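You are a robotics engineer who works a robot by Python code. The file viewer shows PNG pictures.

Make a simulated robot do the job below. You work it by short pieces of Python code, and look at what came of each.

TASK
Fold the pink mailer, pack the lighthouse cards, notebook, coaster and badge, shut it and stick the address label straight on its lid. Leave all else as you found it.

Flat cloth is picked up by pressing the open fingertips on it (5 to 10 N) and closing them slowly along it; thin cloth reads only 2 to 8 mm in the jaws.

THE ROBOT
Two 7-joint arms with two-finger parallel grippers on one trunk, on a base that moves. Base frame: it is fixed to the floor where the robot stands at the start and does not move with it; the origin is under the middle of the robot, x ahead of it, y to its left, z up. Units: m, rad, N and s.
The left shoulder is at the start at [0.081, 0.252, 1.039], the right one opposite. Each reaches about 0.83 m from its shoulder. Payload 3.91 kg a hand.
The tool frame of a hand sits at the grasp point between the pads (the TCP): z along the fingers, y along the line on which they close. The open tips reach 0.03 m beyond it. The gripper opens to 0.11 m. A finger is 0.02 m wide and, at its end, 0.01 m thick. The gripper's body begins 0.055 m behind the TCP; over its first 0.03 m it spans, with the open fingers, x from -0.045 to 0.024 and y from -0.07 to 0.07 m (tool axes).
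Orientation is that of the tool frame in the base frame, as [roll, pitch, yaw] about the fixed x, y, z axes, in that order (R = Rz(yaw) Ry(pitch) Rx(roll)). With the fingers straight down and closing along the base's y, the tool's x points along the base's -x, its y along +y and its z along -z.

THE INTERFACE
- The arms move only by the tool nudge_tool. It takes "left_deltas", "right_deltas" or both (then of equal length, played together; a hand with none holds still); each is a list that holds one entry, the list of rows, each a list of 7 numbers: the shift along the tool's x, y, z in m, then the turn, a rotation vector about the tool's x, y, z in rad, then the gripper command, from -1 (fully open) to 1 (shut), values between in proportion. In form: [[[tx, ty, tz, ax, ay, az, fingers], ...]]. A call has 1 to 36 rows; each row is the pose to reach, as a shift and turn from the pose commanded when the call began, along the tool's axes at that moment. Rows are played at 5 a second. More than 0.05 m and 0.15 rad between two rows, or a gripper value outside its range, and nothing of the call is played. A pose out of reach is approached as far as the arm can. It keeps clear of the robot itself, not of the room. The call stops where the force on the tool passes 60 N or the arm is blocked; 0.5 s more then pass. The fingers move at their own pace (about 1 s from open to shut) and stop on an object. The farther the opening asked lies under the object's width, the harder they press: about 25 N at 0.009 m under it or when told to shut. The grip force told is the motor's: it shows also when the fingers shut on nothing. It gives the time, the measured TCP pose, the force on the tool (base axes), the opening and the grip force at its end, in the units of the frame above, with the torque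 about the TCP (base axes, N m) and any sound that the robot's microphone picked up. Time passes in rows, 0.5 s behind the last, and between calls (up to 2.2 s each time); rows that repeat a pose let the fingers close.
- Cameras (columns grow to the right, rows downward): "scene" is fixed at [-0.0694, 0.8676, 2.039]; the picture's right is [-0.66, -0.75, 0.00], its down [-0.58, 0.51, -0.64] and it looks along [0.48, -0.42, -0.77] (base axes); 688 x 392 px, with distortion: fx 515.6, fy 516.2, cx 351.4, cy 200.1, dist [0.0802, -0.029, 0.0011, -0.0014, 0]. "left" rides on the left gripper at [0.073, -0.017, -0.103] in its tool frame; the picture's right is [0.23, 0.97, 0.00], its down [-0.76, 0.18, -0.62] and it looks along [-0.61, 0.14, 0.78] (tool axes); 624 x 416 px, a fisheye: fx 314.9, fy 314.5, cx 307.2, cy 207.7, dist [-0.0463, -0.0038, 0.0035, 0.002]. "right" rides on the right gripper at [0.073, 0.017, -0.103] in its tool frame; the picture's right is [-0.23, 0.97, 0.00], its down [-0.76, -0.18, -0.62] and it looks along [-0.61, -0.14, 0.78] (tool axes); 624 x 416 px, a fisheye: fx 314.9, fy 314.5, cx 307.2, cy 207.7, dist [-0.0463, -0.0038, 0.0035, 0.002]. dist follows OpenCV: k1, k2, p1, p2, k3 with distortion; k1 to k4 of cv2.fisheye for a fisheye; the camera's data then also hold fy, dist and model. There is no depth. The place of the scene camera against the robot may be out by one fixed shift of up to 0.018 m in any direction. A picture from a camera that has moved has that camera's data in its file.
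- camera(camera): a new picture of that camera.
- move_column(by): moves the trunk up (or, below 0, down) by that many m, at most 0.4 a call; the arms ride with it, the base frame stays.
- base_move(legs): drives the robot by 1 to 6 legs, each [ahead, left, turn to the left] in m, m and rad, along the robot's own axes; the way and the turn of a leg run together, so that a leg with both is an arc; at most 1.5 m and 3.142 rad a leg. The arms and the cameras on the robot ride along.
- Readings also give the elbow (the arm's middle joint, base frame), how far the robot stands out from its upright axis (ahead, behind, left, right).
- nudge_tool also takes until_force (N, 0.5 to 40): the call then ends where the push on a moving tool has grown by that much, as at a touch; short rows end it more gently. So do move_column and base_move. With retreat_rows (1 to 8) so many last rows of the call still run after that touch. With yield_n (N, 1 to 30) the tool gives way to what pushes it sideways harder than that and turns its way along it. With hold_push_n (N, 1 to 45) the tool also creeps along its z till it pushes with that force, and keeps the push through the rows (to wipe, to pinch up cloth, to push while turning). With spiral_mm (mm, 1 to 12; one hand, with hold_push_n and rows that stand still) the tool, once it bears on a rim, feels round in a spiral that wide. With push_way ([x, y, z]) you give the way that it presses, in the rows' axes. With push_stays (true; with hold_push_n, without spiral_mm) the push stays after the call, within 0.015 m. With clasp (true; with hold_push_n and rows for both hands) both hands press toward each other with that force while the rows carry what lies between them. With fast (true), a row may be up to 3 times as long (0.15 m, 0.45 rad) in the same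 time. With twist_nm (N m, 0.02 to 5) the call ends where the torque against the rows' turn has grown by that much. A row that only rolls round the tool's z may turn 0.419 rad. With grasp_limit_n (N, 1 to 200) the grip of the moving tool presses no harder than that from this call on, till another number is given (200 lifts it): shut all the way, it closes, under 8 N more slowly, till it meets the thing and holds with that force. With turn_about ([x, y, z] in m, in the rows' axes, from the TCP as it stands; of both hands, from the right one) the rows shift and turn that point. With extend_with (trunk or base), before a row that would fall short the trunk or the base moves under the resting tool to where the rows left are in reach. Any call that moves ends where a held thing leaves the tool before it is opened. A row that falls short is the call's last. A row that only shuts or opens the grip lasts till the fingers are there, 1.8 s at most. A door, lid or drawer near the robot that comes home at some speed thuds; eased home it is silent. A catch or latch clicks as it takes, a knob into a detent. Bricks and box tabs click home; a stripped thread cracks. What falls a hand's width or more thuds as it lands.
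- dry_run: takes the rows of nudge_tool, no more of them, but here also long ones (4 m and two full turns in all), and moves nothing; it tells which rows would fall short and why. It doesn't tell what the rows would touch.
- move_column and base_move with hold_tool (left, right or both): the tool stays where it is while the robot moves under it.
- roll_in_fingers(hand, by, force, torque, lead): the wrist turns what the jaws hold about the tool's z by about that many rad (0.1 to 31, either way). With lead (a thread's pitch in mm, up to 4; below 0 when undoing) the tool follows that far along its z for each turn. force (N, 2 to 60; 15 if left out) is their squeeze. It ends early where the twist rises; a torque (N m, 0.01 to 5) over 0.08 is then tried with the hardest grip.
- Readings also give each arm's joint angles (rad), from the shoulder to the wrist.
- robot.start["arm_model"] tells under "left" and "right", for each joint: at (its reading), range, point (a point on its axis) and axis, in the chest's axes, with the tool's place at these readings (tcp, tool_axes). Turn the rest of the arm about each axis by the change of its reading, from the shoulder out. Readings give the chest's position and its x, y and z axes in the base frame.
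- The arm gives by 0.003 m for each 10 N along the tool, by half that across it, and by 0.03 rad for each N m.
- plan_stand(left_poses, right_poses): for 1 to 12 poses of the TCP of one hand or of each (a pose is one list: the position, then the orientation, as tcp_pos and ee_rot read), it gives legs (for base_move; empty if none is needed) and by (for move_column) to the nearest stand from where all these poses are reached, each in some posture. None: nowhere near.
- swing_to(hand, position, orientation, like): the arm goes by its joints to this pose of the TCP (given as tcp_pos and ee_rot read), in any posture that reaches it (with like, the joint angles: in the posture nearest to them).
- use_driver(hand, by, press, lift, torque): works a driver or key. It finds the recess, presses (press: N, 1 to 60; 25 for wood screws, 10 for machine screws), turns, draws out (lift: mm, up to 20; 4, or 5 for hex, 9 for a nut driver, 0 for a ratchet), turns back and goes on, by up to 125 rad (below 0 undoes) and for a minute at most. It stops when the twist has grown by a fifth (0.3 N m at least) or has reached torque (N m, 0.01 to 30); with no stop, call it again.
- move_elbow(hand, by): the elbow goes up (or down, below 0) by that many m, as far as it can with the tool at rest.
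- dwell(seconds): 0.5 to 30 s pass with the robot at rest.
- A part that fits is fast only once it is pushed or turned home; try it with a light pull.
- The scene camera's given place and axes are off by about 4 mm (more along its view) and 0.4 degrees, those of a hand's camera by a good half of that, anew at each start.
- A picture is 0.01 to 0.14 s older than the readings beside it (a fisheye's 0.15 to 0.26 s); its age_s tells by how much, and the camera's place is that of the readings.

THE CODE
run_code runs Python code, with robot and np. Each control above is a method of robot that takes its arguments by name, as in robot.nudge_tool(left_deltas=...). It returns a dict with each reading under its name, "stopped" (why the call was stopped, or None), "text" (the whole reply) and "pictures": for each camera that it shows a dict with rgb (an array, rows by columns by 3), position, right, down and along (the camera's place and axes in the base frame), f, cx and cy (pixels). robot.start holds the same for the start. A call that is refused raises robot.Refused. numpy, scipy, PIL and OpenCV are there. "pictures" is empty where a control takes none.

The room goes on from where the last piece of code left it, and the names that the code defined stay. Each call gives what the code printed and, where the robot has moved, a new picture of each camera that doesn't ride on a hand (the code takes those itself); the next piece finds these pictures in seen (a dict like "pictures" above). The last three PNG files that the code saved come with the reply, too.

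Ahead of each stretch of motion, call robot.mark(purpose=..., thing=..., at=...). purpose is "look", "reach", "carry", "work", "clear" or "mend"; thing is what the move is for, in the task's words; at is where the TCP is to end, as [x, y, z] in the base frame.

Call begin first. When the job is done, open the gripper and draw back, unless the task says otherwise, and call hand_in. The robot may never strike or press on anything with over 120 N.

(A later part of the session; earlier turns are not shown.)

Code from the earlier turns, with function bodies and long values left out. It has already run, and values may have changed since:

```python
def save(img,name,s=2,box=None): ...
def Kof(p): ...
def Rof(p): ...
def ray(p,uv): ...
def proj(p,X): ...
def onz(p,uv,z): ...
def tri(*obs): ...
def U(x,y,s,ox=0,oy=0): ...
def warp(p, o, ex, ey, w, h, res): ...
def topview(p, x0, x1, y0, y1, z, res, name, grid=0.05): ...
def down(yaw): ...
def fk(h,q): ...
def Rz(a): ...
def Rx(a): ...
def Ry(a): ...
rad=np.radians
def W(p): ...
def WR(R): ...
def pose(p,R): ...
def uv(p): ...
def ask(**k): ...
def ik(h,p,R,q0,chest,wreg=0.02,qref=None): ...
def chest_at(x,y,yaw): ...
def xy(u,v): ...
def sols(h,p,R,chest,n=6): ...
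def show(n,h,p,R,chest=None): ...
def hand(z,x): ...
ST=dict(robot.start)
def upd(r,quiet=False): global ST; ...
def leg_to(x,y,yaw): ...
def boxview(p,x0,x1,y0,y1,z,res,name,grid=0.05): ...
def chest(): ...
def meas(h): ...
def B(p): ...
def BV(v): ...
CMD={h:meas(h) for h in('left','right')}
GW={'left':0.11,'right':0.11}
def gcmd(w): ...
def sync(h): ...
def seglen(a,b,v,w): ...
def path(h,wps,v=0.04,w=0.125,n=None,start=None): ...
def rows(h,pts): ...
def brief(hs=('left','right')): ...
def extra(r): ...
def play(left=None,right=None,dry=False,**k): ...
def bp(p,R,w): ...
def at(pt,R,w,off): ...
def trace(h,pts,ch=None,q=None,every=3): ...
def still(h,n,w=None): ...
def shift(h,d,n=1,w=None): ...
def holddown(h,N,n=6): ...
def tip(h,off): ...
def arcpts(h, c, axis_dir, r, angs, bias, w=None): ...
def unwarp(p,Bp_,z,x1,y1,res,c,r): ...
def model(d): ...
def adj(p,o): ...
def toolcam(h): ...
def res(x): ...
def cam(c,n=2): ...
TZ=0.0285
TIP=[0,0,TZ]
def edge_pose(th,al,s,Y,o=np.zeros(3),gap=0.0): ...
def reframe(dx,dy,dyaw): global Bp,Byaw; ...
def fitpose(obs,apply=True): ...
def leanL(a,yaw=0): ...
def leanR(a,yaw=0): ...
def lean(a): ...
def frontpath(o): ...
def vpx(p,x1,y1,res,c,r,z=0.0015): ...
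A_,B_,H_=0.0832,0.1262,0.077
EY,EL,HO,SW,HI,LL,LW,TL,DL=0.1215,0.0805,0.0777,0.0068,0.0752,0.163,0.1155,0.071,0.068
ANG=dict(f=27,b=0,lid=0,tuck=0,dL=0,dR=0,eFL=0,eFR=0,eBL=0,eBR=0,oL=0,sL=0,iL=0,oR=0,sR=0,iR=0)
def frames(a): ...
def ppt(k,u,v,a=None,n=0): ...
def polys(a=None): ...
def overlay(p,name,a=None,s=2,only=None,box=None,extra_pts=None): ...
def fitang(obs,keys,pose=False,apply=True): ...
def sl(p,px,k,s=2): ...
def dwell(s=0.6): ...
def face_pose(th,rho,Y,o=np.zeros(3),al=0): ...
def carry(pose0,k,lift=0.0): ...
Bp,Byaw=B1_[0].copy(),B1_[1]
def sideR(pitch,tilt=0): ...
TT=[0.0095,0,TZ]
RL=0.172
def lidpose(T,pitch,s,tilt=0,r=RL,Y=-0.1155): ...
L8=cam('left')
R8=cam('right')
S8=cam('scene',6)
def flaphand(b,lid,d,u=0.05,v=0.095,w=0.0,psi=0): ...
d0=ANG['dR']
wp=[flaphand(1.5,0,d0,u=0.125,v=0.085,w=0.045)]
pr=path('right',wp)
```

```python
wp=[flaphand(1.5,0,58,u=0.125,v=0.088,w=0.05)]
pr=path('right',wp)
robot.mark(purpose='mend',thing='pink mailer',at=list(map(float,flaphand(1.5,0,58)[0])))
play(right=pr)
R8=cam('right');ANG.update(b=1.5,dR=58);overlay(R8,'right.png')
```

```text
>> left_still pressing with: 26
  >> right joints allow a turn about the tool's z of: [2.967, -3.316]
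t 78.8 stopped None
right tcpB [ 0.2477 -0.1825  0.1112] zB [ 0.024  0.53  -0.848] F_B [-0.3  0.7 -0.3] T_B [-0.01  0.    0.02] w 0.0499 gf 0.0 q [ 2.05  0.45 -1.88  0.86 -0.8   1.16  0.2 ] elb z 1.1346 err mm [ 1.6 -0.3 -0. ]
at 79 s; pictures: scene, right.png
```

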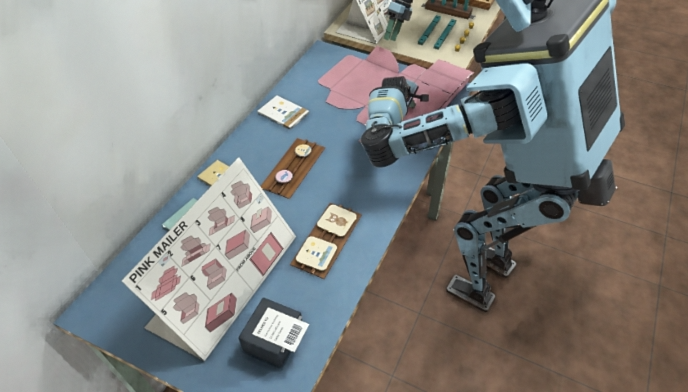

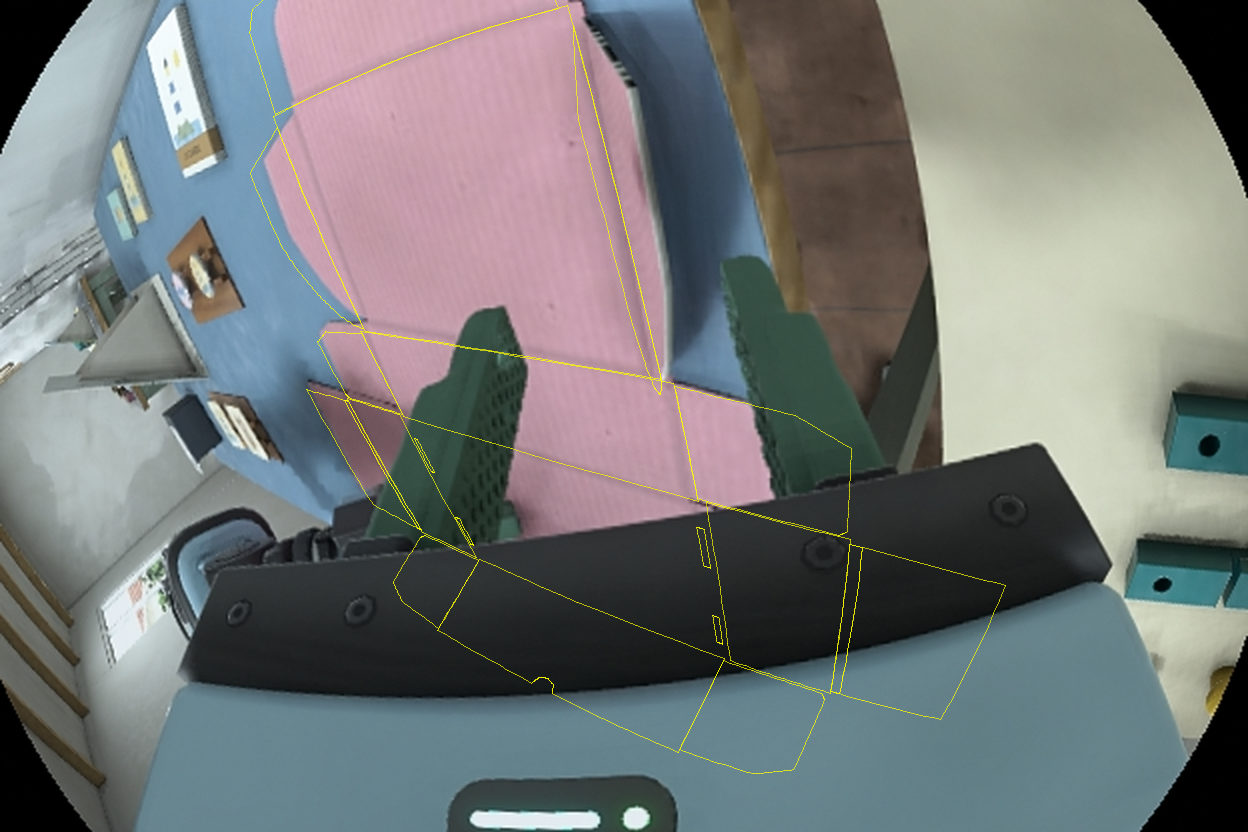

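```python
fitang([(R8,U(633,86,2),'dR',DL,0.1355),(R8,U(585,8,2),'lid',LL,-LW),(R8,U(668,378,2),'lid',0,-LW),(R8,U(265,160,2),'dL',DL,0.1355),(R8,U(366,327,2),'lid',0,LW)],['b','lid','dR'])
d0=ANG['dR'];b0=max(ANG['b'],0);ANG['b']=b0;ANG['lid']=0
sync('right')
wp=[flaphand(b0,0,d0+3,u=0.095,v=0.093,w=0.036),flaphand(b0,0,d0+3,u=0.056,v=0.095,w=0.018)]
for w_ in wp: print(B(w_[0]+w_[1]@[0,w_[2]/2+0.01,TZ]),B(w_[0]+w_[1]@[0,-w_[2]/2-0.01,TZ]))
pr=path('right',wp,v=0.025);pr+=[(pr[-1][0],pr[-1][1],0.0)]*2
play(right=pr)
```

```text
pose mm,deg [-0. -0. -0.] {'b': np.float64(-1.7), 'lid': np.float64(0.9), 'dR': np.float64(49.5)} res px [-0.4 -1.8  0.2 -2.7 -0.9 -1.9 -2.9  1.7  1.8  0.5]
[ 0.254  -0.1786  0.0366] [ 0.254  -0.1341  0.0707]
[ 0.256  -0.1477  0.0112] [ 0.256  -0.1175  0.0343]
  >> left_mean force: [-3.81, 2.81, 24.68]
  >> left_still pressing with: 26
  >> right_mean force: [1.3, 3.22, 3.47]
  >> right joints allow a turn about the tool's z of: [3.142, -3.142]
t 80.7 stopped None
right tcpB [ 0.2536 -0.1472  0.048 ] zB [-0.002  0.619 -0.785] F_B [2.8 3.9 3.6] T_B [ 0.31 -0.02  0.12] w 0.0025 gf 24.6 q [ 1.87  0.3  -1.8   0.59 -0.73  1.18  0.04] elb z 1.0799 err mm [-2.4  2.8  2.7]
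at 81 s; pictures: scene
```

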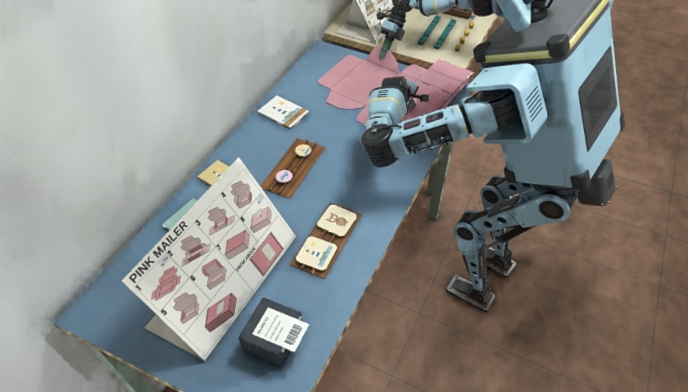

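```python
def pframe(k,**kw):
    o,e,s,n=frames(dict(ANG,**kw))[k]; return W(o),WR(np.c_[e,s,n])
ANG['dR']=52.5
o,M=pframe('dR'); pm=meas('right')[0]+Rz(Byaw)@[0.0004,0.0006,0.0008]; Grel=(np.linalg.inv(M)@(pm-o),np.linalg.inv(M)@CMD['right'][1]);print(Grel[0])
def gpose(w=0.0,**kw):
    o,M=pframe('dR',**kw); return (o+M@Grel[0],M@Grel[1],w)
bs=[3,8,14,21,28,35,42,49,56,63,70,76,80]
pr=[gpose(b=b,lid=float(np.interp(b,[0,10,30,80],[0,5,5,4])),dR=float(np.interp(b,[0,80],[52.5,45]))) for b in bs]
print(max(seglen(a,b,0.05,0.15) for a,b in zip([CMD['right']]+pr,pr)))
trace('right',pr,every=2);play(right=pr,dry=True)
```

```text
[0.0567 0.093  0.0043]
0.8743649581658419
   0 [ 1.91  0.4  -1.82  0.82 -0.77  1.03  0.1 ] err 0.0000 elbowB [-0.05 -0.35  0.29]
   2 [ 2.01  0.61 -1.86  1.26 -0.91  0.7   0.17] err 0.0001 elbowB [-0.07 -0.42  0.32]
   4 [ 2.11  0.76 -1.96  1.58 -1.1   0.4   0.27] err 0.0001 elbowB [-0.1  -0.46  0.35]
   6 [ 2.5   0.68 -2.51  1.83 -1.3  -0.14  0.54] err 0.0000 elbowB [-0.11 -0.45  0.44]
   8 [ 2.49  0.81 -2.51  2.04 -0.83 -0.36 -0.22] err 0.0000 elbowB [-0.13 -0.48  0.42]
   10 [ 2.44  0.9  -2.53  2.19 -0.93 -0.6  -0.43] err 0.0001 elbowB [-0.15 -0.5   0.4 ]
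   12 [ 2.36  0.96 -2.54  2.26 -1.07 -0.75 -0.55] err 0.0000 elbowB [-0.16 -0.51  0.38]
13 rows: every row is in reach
at 81 s; pictures: scene
```

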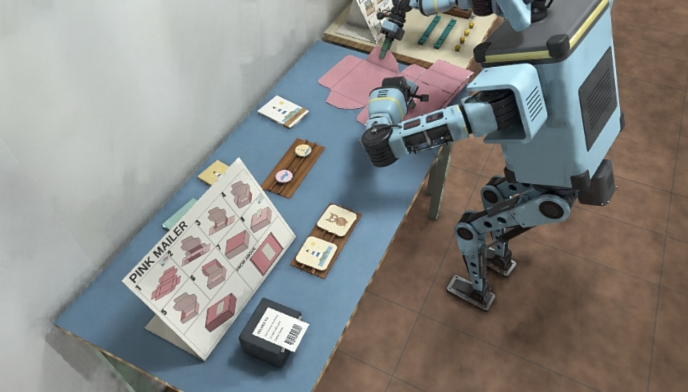

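```python
robot.mark(purpose='work',thing='pink mailer',at=list(map(float,pr[-1][0])))
play(right=pr[:8]);brief(['left'])
ANG.update(b=49,lid=4.6,dR=48)
L8=cam('left');R8=cam('right')
overlay(R8,'right.png');overlay(L8,'left.png')
```

```text
>> left_still pressing with: 26
  >> right joints allow a turn about the tool's z of: [6.283, -3.142]
t 83.1 stopped None
right tcpB [ 0.1537 -0.1493  0.1613] zB [ 0.598  0.669 -0.44 ] F_B [ 1.1  1.5 -5.5] T_B [-0.04 -0.13 -0.06] w 0.0025 gf 25.2 q [ 2.54  0.71 -2.56  1.95 -0.96 -0.28  0.09] elb z 1.2458 err mm [ 0.5  1.  -0.2]
left tcpB [0.02   0.042  0.0267] zB [-0.003 -0.641 -0.768] F_B [-1.   2.5 25.2] T_B [-0.25  0.04  0.02] w 0.0 gf 20.3 q [ 1.52  0.69 -1.45  1.91 -1.71  0.86 -2.04] elb z 1.0072 err mm [4.  2.6 5.5]
at 83 s; pictures: scene, right.png, left.png
```

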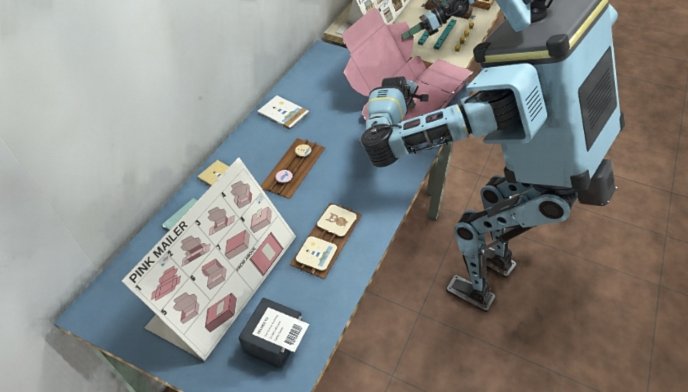

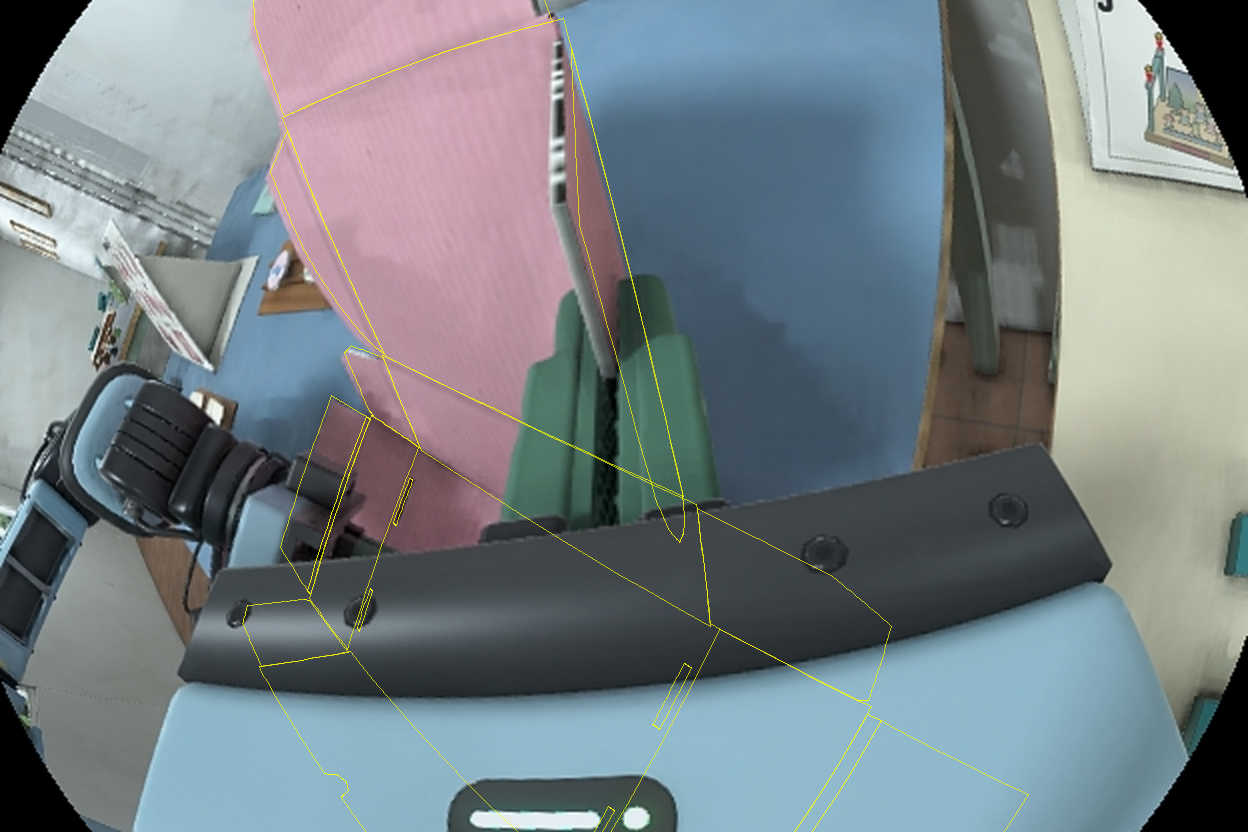

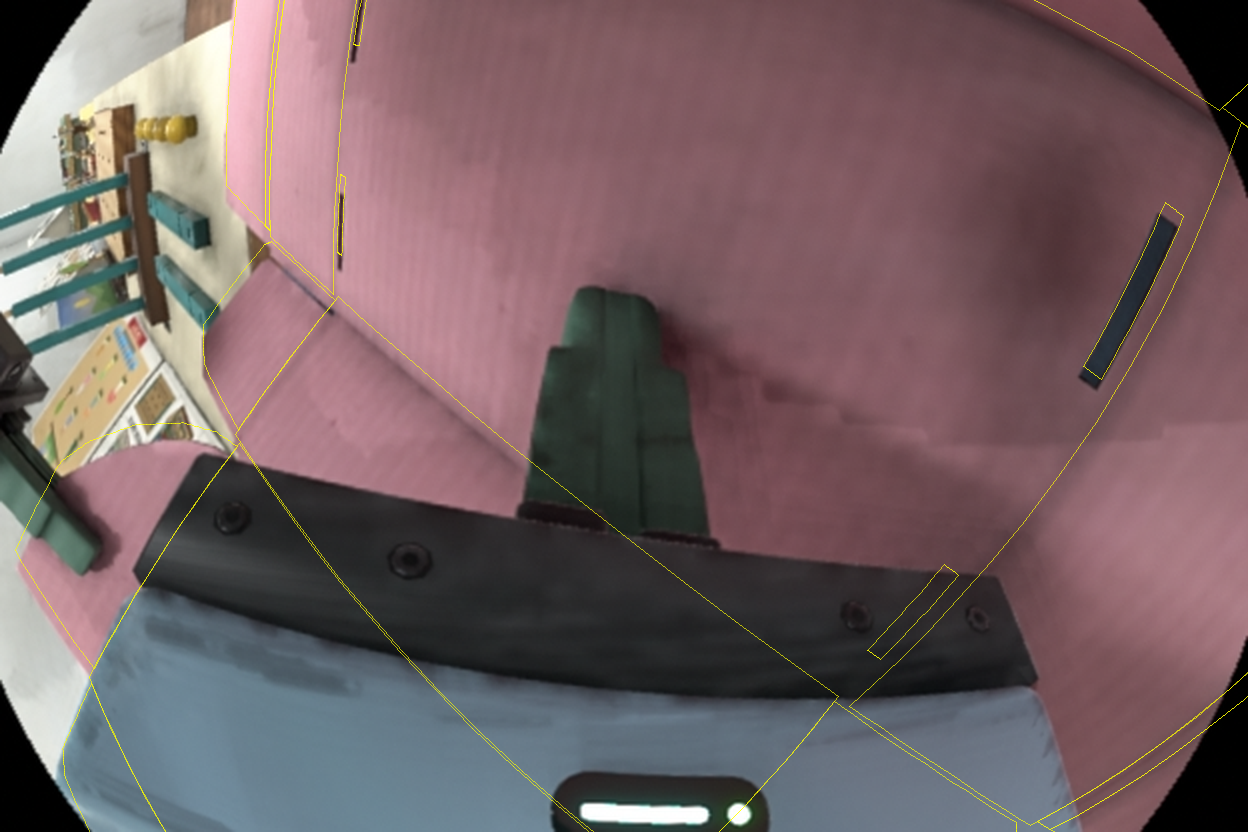

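```python
def gp(b,lid,w=0.0): return gpose(w,b=b,lid=lid,dR=float(np.interp(b,[0,80],[52.5,45])))
pr=[gp(b,4.3) for b in (56,63,70,77,82,83)]+[gp(b,l) for b,l in ((78,3.5),(71,3),(64,2),(57,1),(50,0.5),(43,0),(36,-0.5),(31,-1))]
robot.mark(purpose='work',thing='pink mailer',at=list(map(float,pr[-1][0])))
play(right=pr,dry=True)
play(right=pr);dwell(0.5)
ANG.update(b=31,lid=-1,dR=49.5)
L8=cam('left');R8=cam('right')
overlay(R8,'right.png');overlay(L8,'left.png')
```

```text
14 rows: every row is in reach
  >> left_still pressing with: 26
  >> right joints allow a turn about the tool's z of: [3.665, -3.316]
t 86.2 stopped None
right tcpB [ 0.2072 -0.1495  0.1311] zB [ 0.382  0.651 -0.656] F_B [1.8 0.9 1.1] T_B [-0.   -0.27  0.14] w 0.0025 gf 25.1 q [ 2.34  0.64 -2.32  1.55 -0.4   0.31 -0.22] elb z 1.2083 err mm [-0.3 -0.6  3.5]
  >> left_mean force: [-0.33, 1.11, 25.11]
  >> left_still pressing with: 26
  >> right_mean force: [2.22, 2.88, 0.58]
left F_B [-0.06  1.16 25.11] T_B [-0.277  0.046  0.02 ]
right F_B [2.83 2.28 0.58] T_B [ 0.041 -0.298  0.09 ]
at 87 s; pictures: scene, right.png, left.png
```

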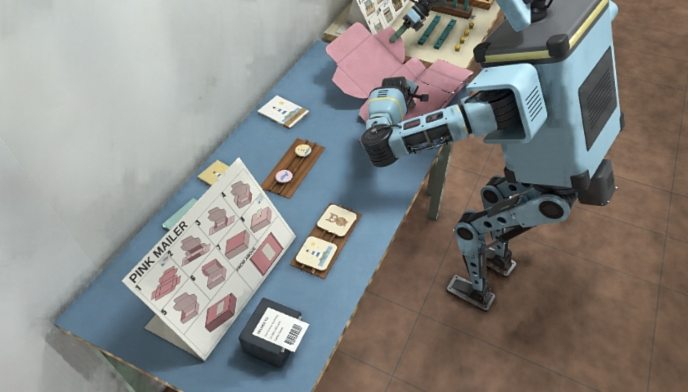

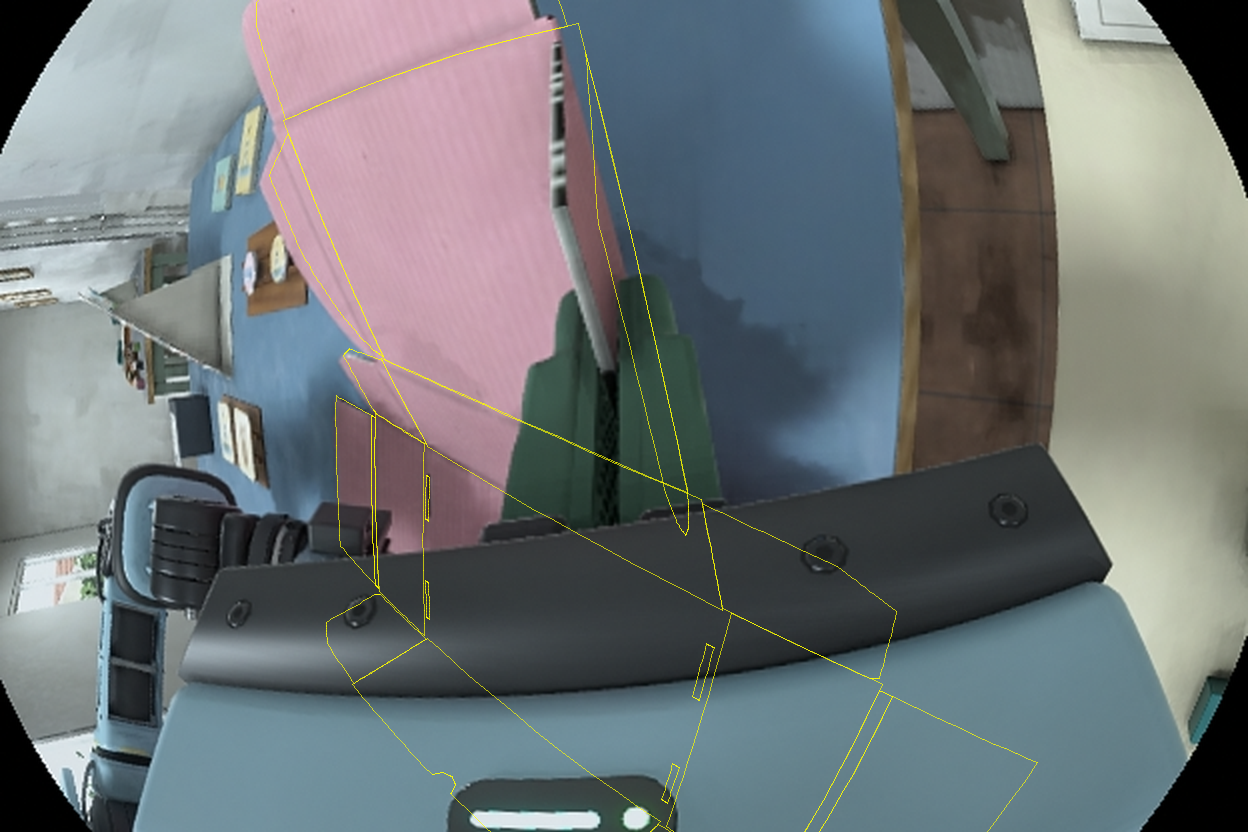

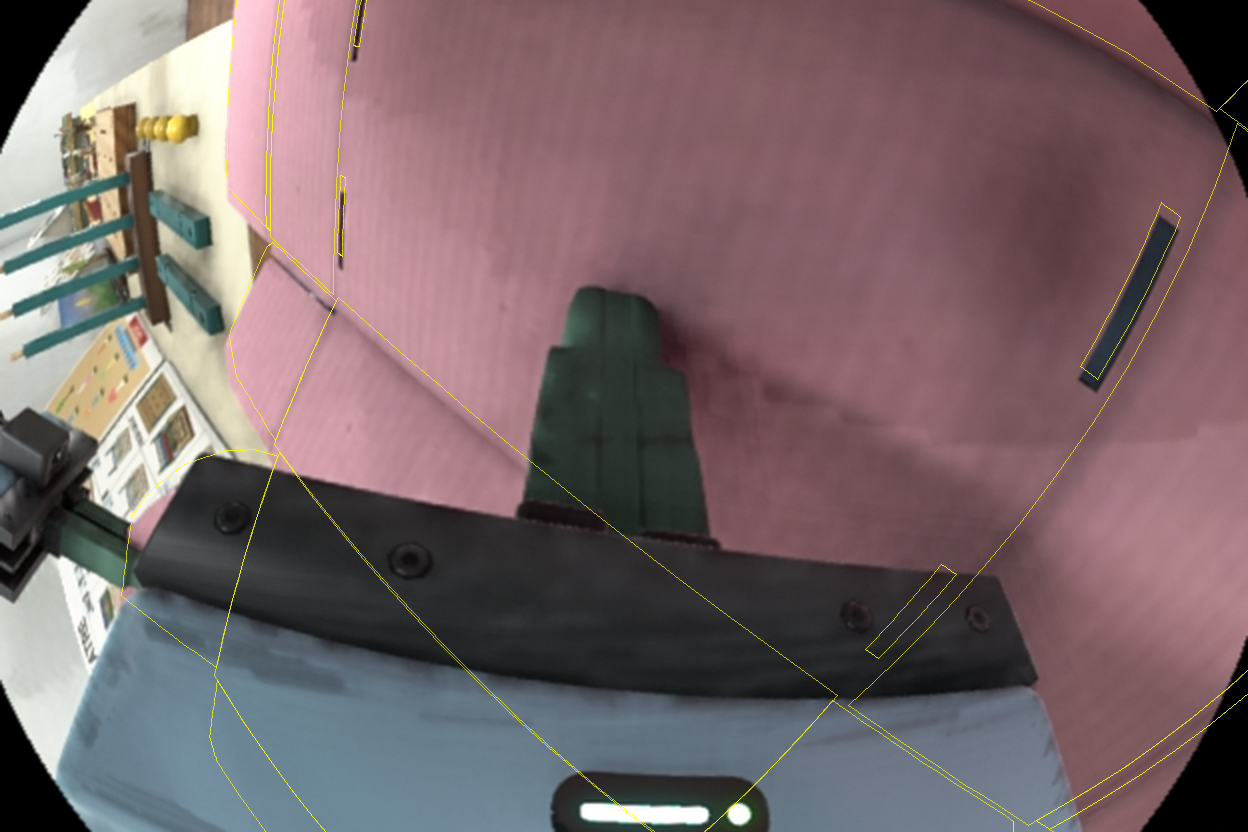

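```python
def sync(h,hold=False):
    p,R=meas(h); F=np.array(ST[h+'_contact_force']); f=R.T@F
    if np.linalg.norm(F)<1.2: f=f*0
    p=p-R@(f*np.array([.00015,.00015,.0003]))
    if hold: p=p-np.array([0,0,0.00026*F[2]])
    CMD[h]=(p,R)
def unpress(h,up=0.018):
    sync(h,True);p,R=CMD[h];z=meas(h)[0][2]
    a=np.r_[p[:2],z+0.002];b=np.r_[p[:2],z+up]
    return [(a,R,GW[h]),(b,R,GW[h])]
u_=unpress('left')
pl=u_+path('left',[at([0.005,0.19,0.03],leanL(24),0,TIP),at([0.0,0.238,0.011],leanL(20),0,TIP)],start=u_[-1],v=0.035)
robot.mark(purpose='work',thing='pink mailer',at=list(map(float,pl[-1][0])))
play(pl,dry=True);play(pl);sync('left');holddown('left',28,8);print(tip('left',TIP))
sync('right');p,R=CMD['right']
pr=[(p,R,0.026),(p-R[:,2]*0.02,R,0.03),(p-R[:,2]*0.045,R,0.03)]
pr+=path('right',[at([0.235,-0.195,0.105],sideR(28,4)@Rz(rad(-25)),0.01,TIP)],start=pr[-1])
print([B(a[0]+a[1]@TIP).round(3) for a in pr]);print(BV(R[:,0]),BV(pr[-1][1][:,0]))
play(right=pr,dry=True)
```

```text
9 rows: every row is in reach
  >> left joints allow a turn about the tool's z of: [0.698, -5.236]
t 88.9 stopped None
left tcpB [-0.0027  0.2514  0.0436] zB [-0.008 -0.321 -0.947] F_B [-0.8 -0.2 -0.7] T_B [ 0.02 -0.   -0.01] w 0.0 gf 19.4 q [ 1.62  1.14 -1.45  2.09 -1.64  1.17 -2.23] elb z 1.0751 err mm [-2.7  3.6  5.8]
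  >> left_mean force: [-2.77, 1.16, 15.75]
  >> left_still pressing with: 28
  >> right_mean force: [0.82, 0.44, -0.28]
  >> left joints allow a turn about the tool's z of: [0.698, -5.236]
t 90.6 stopped None
left tcpB [-0.0036  0.2509  0.03  ] zB [-0.003 -0.323 -0.946] F_B [-4.2  2.8 27.6] T_B [ 0.    0.14 -0.01] w 0.0 gf 19.9 q [ 1.59  1.13 -1.46  2.07 -1.67  1.14 -2.24] elb z 1.0712 err mm [-0.6  1.7  8. ]
[-0.0037  0.2417  0.003 ]
[array([ 0.216, -0.134,  0.112]), array([ 0.208, -0.147,  0.125]), array([ 0.198, -0.163,  0.141]), array([ 0.202, -0.165,  0.139]), array([ 0.205, -0.167,  0.136]), array([ 0.208, -0.17 ,  0.134]), array([ 0.211, -0.172,  0.131]), array([ 0.214, -0.174,  0.129]), array([ 0.217, -0.177,  0.126]), array([ 0.22 , -0.179,  0.123]), array([ 0.222, -0.181,  0.12 ]), array([ 0.225, -0.184,  0.117]), array([ 0.228, -0.187,  0.114]), array([ 0.23 , -0.189,  0.111]), array([ 0.233, -0.192,  0.108]), array([ 0.235, -0.195,  0.105])]
[ 0.8633 -0.001   0.5047] [-0.4216  0.4515  0.7864]
16 rows: every row is in reach
at 91 s; pictures: scene
```

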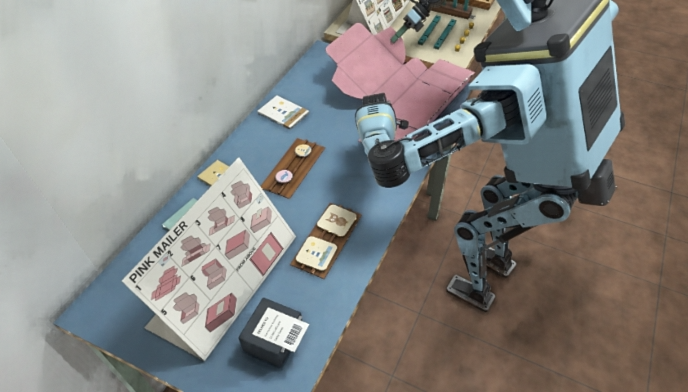

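```python
pr=[(p,R,0.026),(p-R[:,2]*0.02,R,0.03),(p-R[:,2]*0.045,R,0.03)]
pr+=path('right',[at([0.236,-0.2,0.098],sideR(26,4)@Rz(rad(24)),0.0,TIP)],start=pr[-1])
robot.mark(purpose='reach',thing='pink mailer',at=list(map(float,pr[-1][0])))
play(right=pr)
L8=cam('left');R8=cam('right')
ANG.update(b=27,lid=0,dR=50)
overlay(R8,'right.png');overlay(L8,'left.png')
```

```text
>> left_still pressing with: 28
  >> right joints allow a turn about the tool's z of: [4.538, -1.745]
t 93.9 stopped None
right tcpB [ 0.2348 -0.2233  0.1103] zB [ 0.065  0.896 -0.438] F_B [-0.9 -0.1  0.8] T_B [-0.03 -0.   -0.02] w 0.0 gf 19.5 q [ 1.84  0.6  -1.72  0.77 -0.32  1.23 -1.35] elb z 1.0835 err mm [ 0.8  2.3 -0.2]
at 94 s; pictures: scene, right.png, left.png
```

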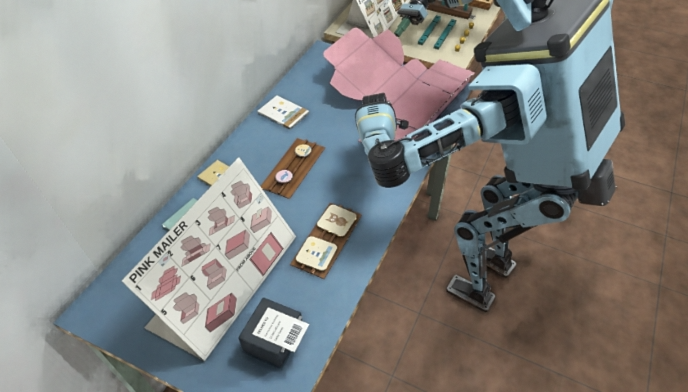

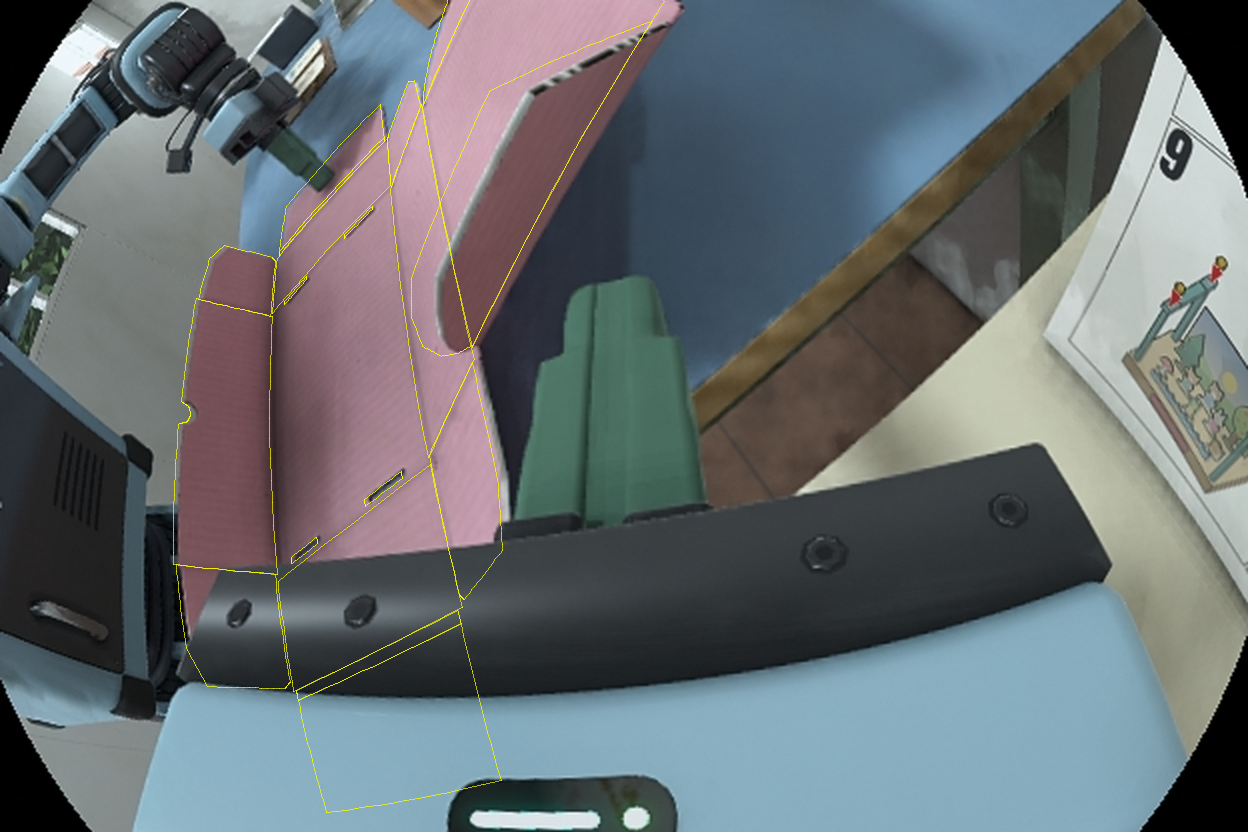

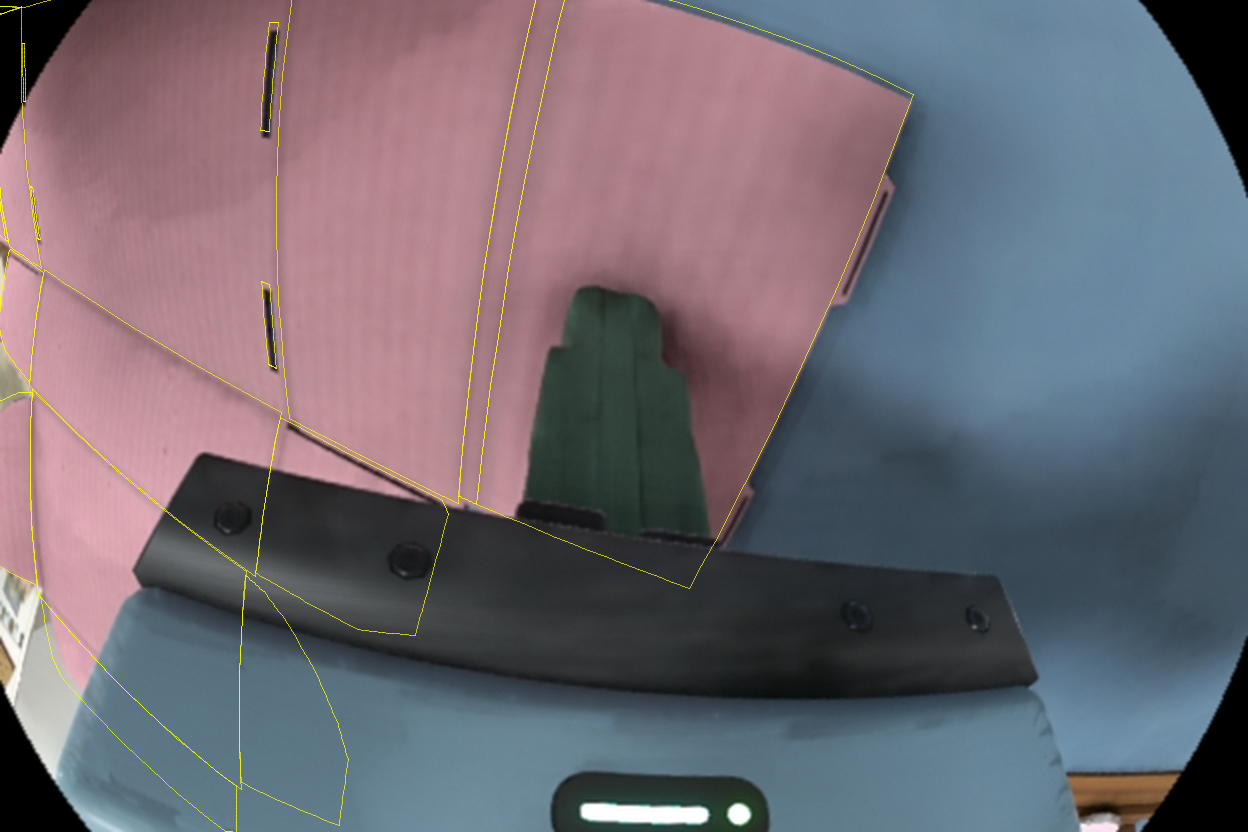

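```python
fitang([sl(R8,(386,486),'BR'),sl(R8,(305,549),'FR'),sl(L8,(270,84),'FL'),sl(L8,(270,330),'BL'),(R8,U(682,8,2),'lid',LL,-LW),(R8,U(474,347,2),'lid',0,-LW),(R8,U(531,94,2),'dR',DL,0.1355)],['b','lid','dR'],pose=True)
def lidpose(T,pitch,s,tilt=0,r=0.155,Y=-0.1155,roll=0):
    N=np.array([-np.sin(rad(T)),0,np.cos(rad(T))]);R=sideR(pitch,tilt)@Rz(rad(roll))
    E=np.array([A_+r*np.cos(rad(T)),Y,r*np.sin(rad(T))])
    k=N@R; off=np.array([0.0095*np.clip(k[0]*2.5,-1,1),0.011*np.clip(k[1]*2,-1,1),TZ-s])
    return at(E,R,0.0,off)
sync('right')
wp=[at([0.238,-0.15,0.05],sideR(21,3)@Rz(rad(22)),0,TT),lidpose(19,19,0.02,2,roll=22),lidpose(32,17,0.021,0,roll=20),lidpose(50,15,0.021,-3,roll=15),lidpose(70,15,0.021,-6,roll=8),lidpose(90,19,0.003,-8,Y=-0.097),lidpose(108,26,0.002,-6,Y=-0.097),lidpose(124,32,0.002,-4,Y=-0.097),lidpose(137,36,0.002,-2,Y=-0.097)]
pr=path('right',wp[:2],v=0.03)+path('right',wp[2:],v=0.025,start=wp[1])
print([B(a[0]+a[1]@TIP).round(3) for a in pr]);trace('right',pr);play(right=pr,dry=True)
```

```text
pose mm,deg [ 1.14  0.75 -0.45] {'b': np.float64(26.3), 'lid': np.float64(-0.8), 'dR': np.float64(45.6)} res px [-1.6  1.3 -0.6  0.1  0.1  0.  -0.   0.9 -0.9  0.2  0.4  0.6  0.5 -0.8]
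[array([ 0.235, -0.185,  0.072]), array([ 0.235, -0.169,  0.052]), array([ 0.234, -0.151,  0.041]), array([ 0.235, -0.128,  0.034]), array([ 0.237, -0.101,  0.032]), array([ 0.227, -0.1  ,  0.055]), array([ 0.213, -0.099,  0.076]), array([ 0.196, -0.098,  0.095]), array([ 0.178, -0.097,  0.112]), array([ 0.157, -0.097,  0.126]), array([ 0.136, -0.095,  0.138]), array([ 0.113, -0.094,  0.149]), array([ 0.09 , -0.093,  0.154]), array([ 0.066, -0.092,  0.153]), array([ 0.042, -0.091,  0.151]), array([ 0.019, -0.09 ,  0.142]), array([-0.001, -0.089,  0.129]), array([-0.019, -0.089,  0.112])]
   0 [ 1.78  0.55 -1.7   0.72 -0.29  1.23 -1.41] err 0.0000 elbowB [-0.07 -0.4   0.26]
   3 [ 1.68  0.4  -1.65  0.56 -0.25  1.24 -1.51] err 0.0000 elbowB [-0.06 -0.35  0.23]
   6 [ 1.72  0.49 -1.63  0.82 -0.24  1.16 -1.5 ] err 0.0000 elbowB [-0.06 -0.38  0.24]
   9 [ 1.77  0.68 -1.62  1.22 -0.27  1.06 -1.54] err 0.0000 elbowB [-0.09 -0.44  0.27]
   12 [ 1.85  0.84 -1.65  1.59 -0.39  0.92 -1.53] err 0.0000 elbowB [-0.12 -0.48  0.29]
   15 [ 2.03  0.98 -1.84  1.97 -0.64  0.66 -1.25] err 0.0000 elbowB [-0.15 -0.51  0.33]
   17 [ 2.14  1.   -2.03  2.14 -0.88  0.49 -1.04] err 0.0000 elbowB [-0.15 -0.52  0.35]
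18 rows: every row is in reach
at 94 s; pictures: scene
```

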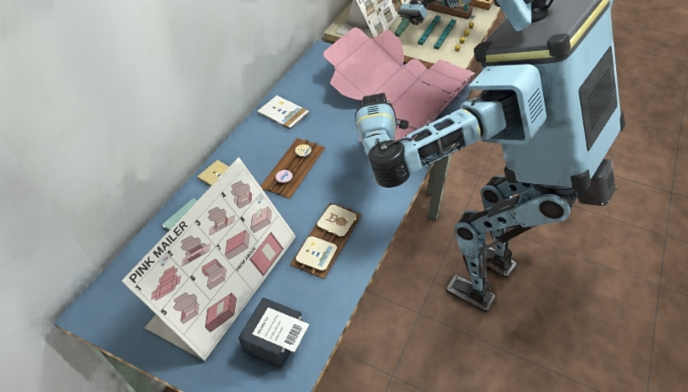

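```python
wp[0]=at([0.236,-0.152,0.06],sideR(23,3)@Rz(rad(14)),0,TT);wp[1]=lidpose(23,21,0.02,2,roll=10);wp[2]=lidpose(34,19,0.021,0,roll=9);wp[3]=lidpose(50,16,0.021,-3,roll=7);wp[4]=lidpose(70,15,0.021,-6,roll=4)
pr=path('right',wp[:2],v=0.03)+path('right',wp[2:],v=0.025,start=wp[1])
BODY=np.array([[x,y,z] for x in(-.045,.024) for y in(-.07,.07) for z in(-.055,-.085)])
print([round(min(B(a[0]+a[1]@c)[2] for c in BODY),3) for a in pr])
robot.mark(purpose='work',thing='pink mailer',at=list(map(float,pr[-1][0])))
play(right=pr);brief(['left'])
L8=cam('left');R8=cam('right')
ANG.update(b=134,lid=4)
overlay(R8,'right.png');overlay(L8,'left.png')
```

```text
[np.float64(0.046), np.float64(0.03), np.float64(0.024), np.float64(0.021), np.float64(0.04), np.float64(0.058), np.float64(0.073), np.float64(0.088), np.float64(0.101), np.float64(0.115), np.float64(0.129), np.float64(0.137), np.float64(0.141), np.float64(0.145), np.float64(0.142), np.float64(0.135), np.float64(0.123)]
  >> left_still pressing with: 28
  >> right joints allow a turn about the tool's z of: [4.887, -2.094]
t 97.8 stopped None
right tcpB [-0.0182 -0.111   0.1262] zB [-0.033  0.808 -0.588] F_B [0.8 1.1 0.8] T_B [ 0.02 -0.    0.04] w 0.0 gf 19.8 q [ 2.18  0.98 -2.09  2.14 -0.82  0.46 -1.09] elb z 1.157 err mm [ 0.1  1.6 -2.5]
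left tcpB [-0.0065  0.2498  0.03  ] zB [ 0.001 -0.323 -0.946] F_B [-3.4  2.9 27.5] T_B [-0.04  0.13 -0.09] w 0.0 gf 19.8 q [ 1.59  1.13 -1.46  2.07 -1.67  1.14 -2.24] elb z 1.0703 err mm [-0.5  1.5  8. ]
at 98 s; pictures: scene, right.png, left.png
```

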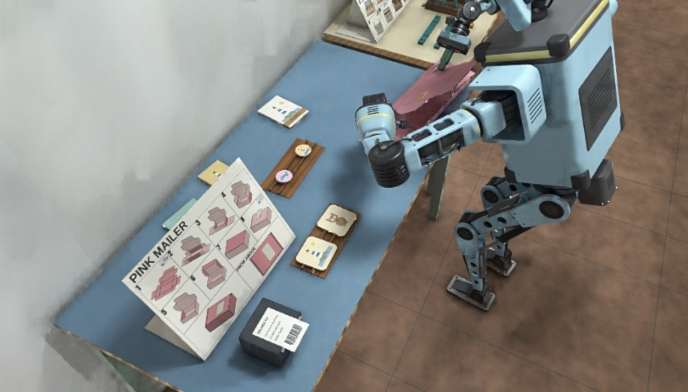

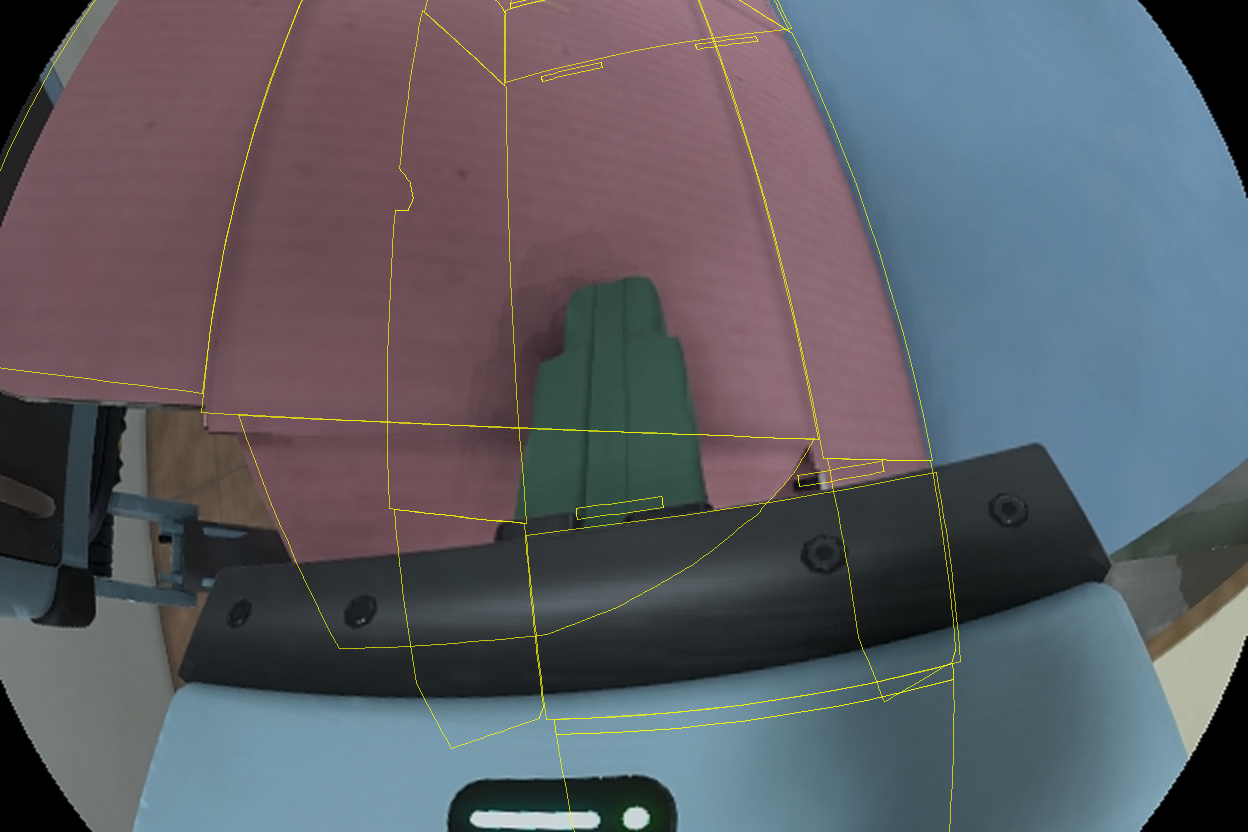

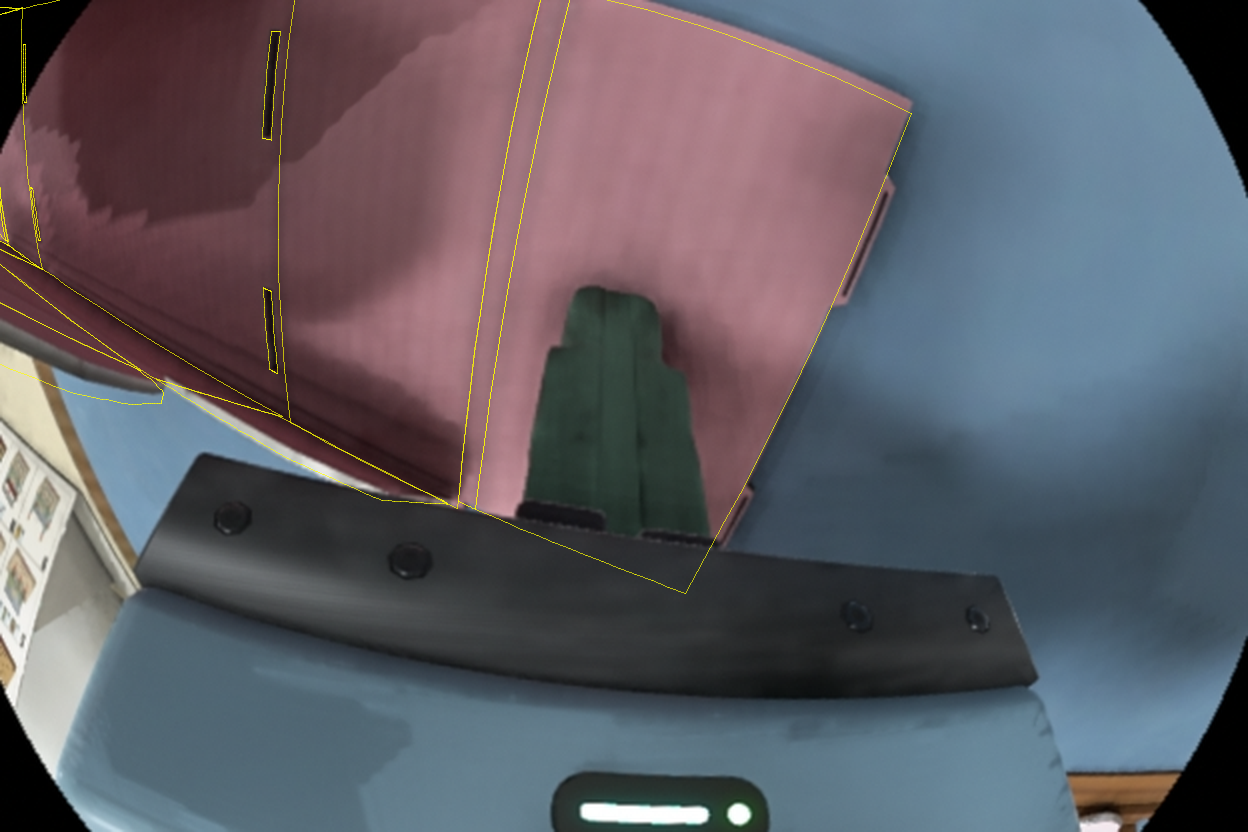

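```python
pr=[lidpose(140,36,0.002,-2,Y=-0.097),lidpose(143,37,0.002,-2,Y=-0.097)]
robot.mark(purpose='work',thing='pink mailer',at=list(map(float,pr[-1][0])))
play(right=pr);dwell(0.6)
L8=cam('left');R8=cam('right')
ANG.update(b=138,lid=6)
overlay(R8,'right.png');overlay(L8,'left.png')
```

```text
>> left_still pressing with: 28
  >> right joints allow a turn about the tool's z of: [4.887, -2.094]
t 98.7 stopped None
right tcpB [-0.026  -0.1117  0.1141] zB [-0.031  0.801 -0.598] F_B [2.5 2.3 2.2] T_B [ 0.11 -0.04 -0.04] w 0.0 gf 19.4 q [ 2.18  0.98 -2.13  2.17 -0.87  0.42 -1.06] elb z 1.1556 err mm [ 2.6  0.4 -2.5]
  >> left_mean force: [-4.37, 0.64, 27.38]
  >> left_still pressing with: 28
  >> right_mean force: [1.42, 2.67, 1.98]
left F_B [-4.11  1.62 27.38] T_B [ 0.003  0.102 -0.05 ]
right F_B [1.99 2.28 1.98] T_B [ 0.091 -0.052 -0.08 ]
at 99 s; pictures: scene, right.png, left.png
```

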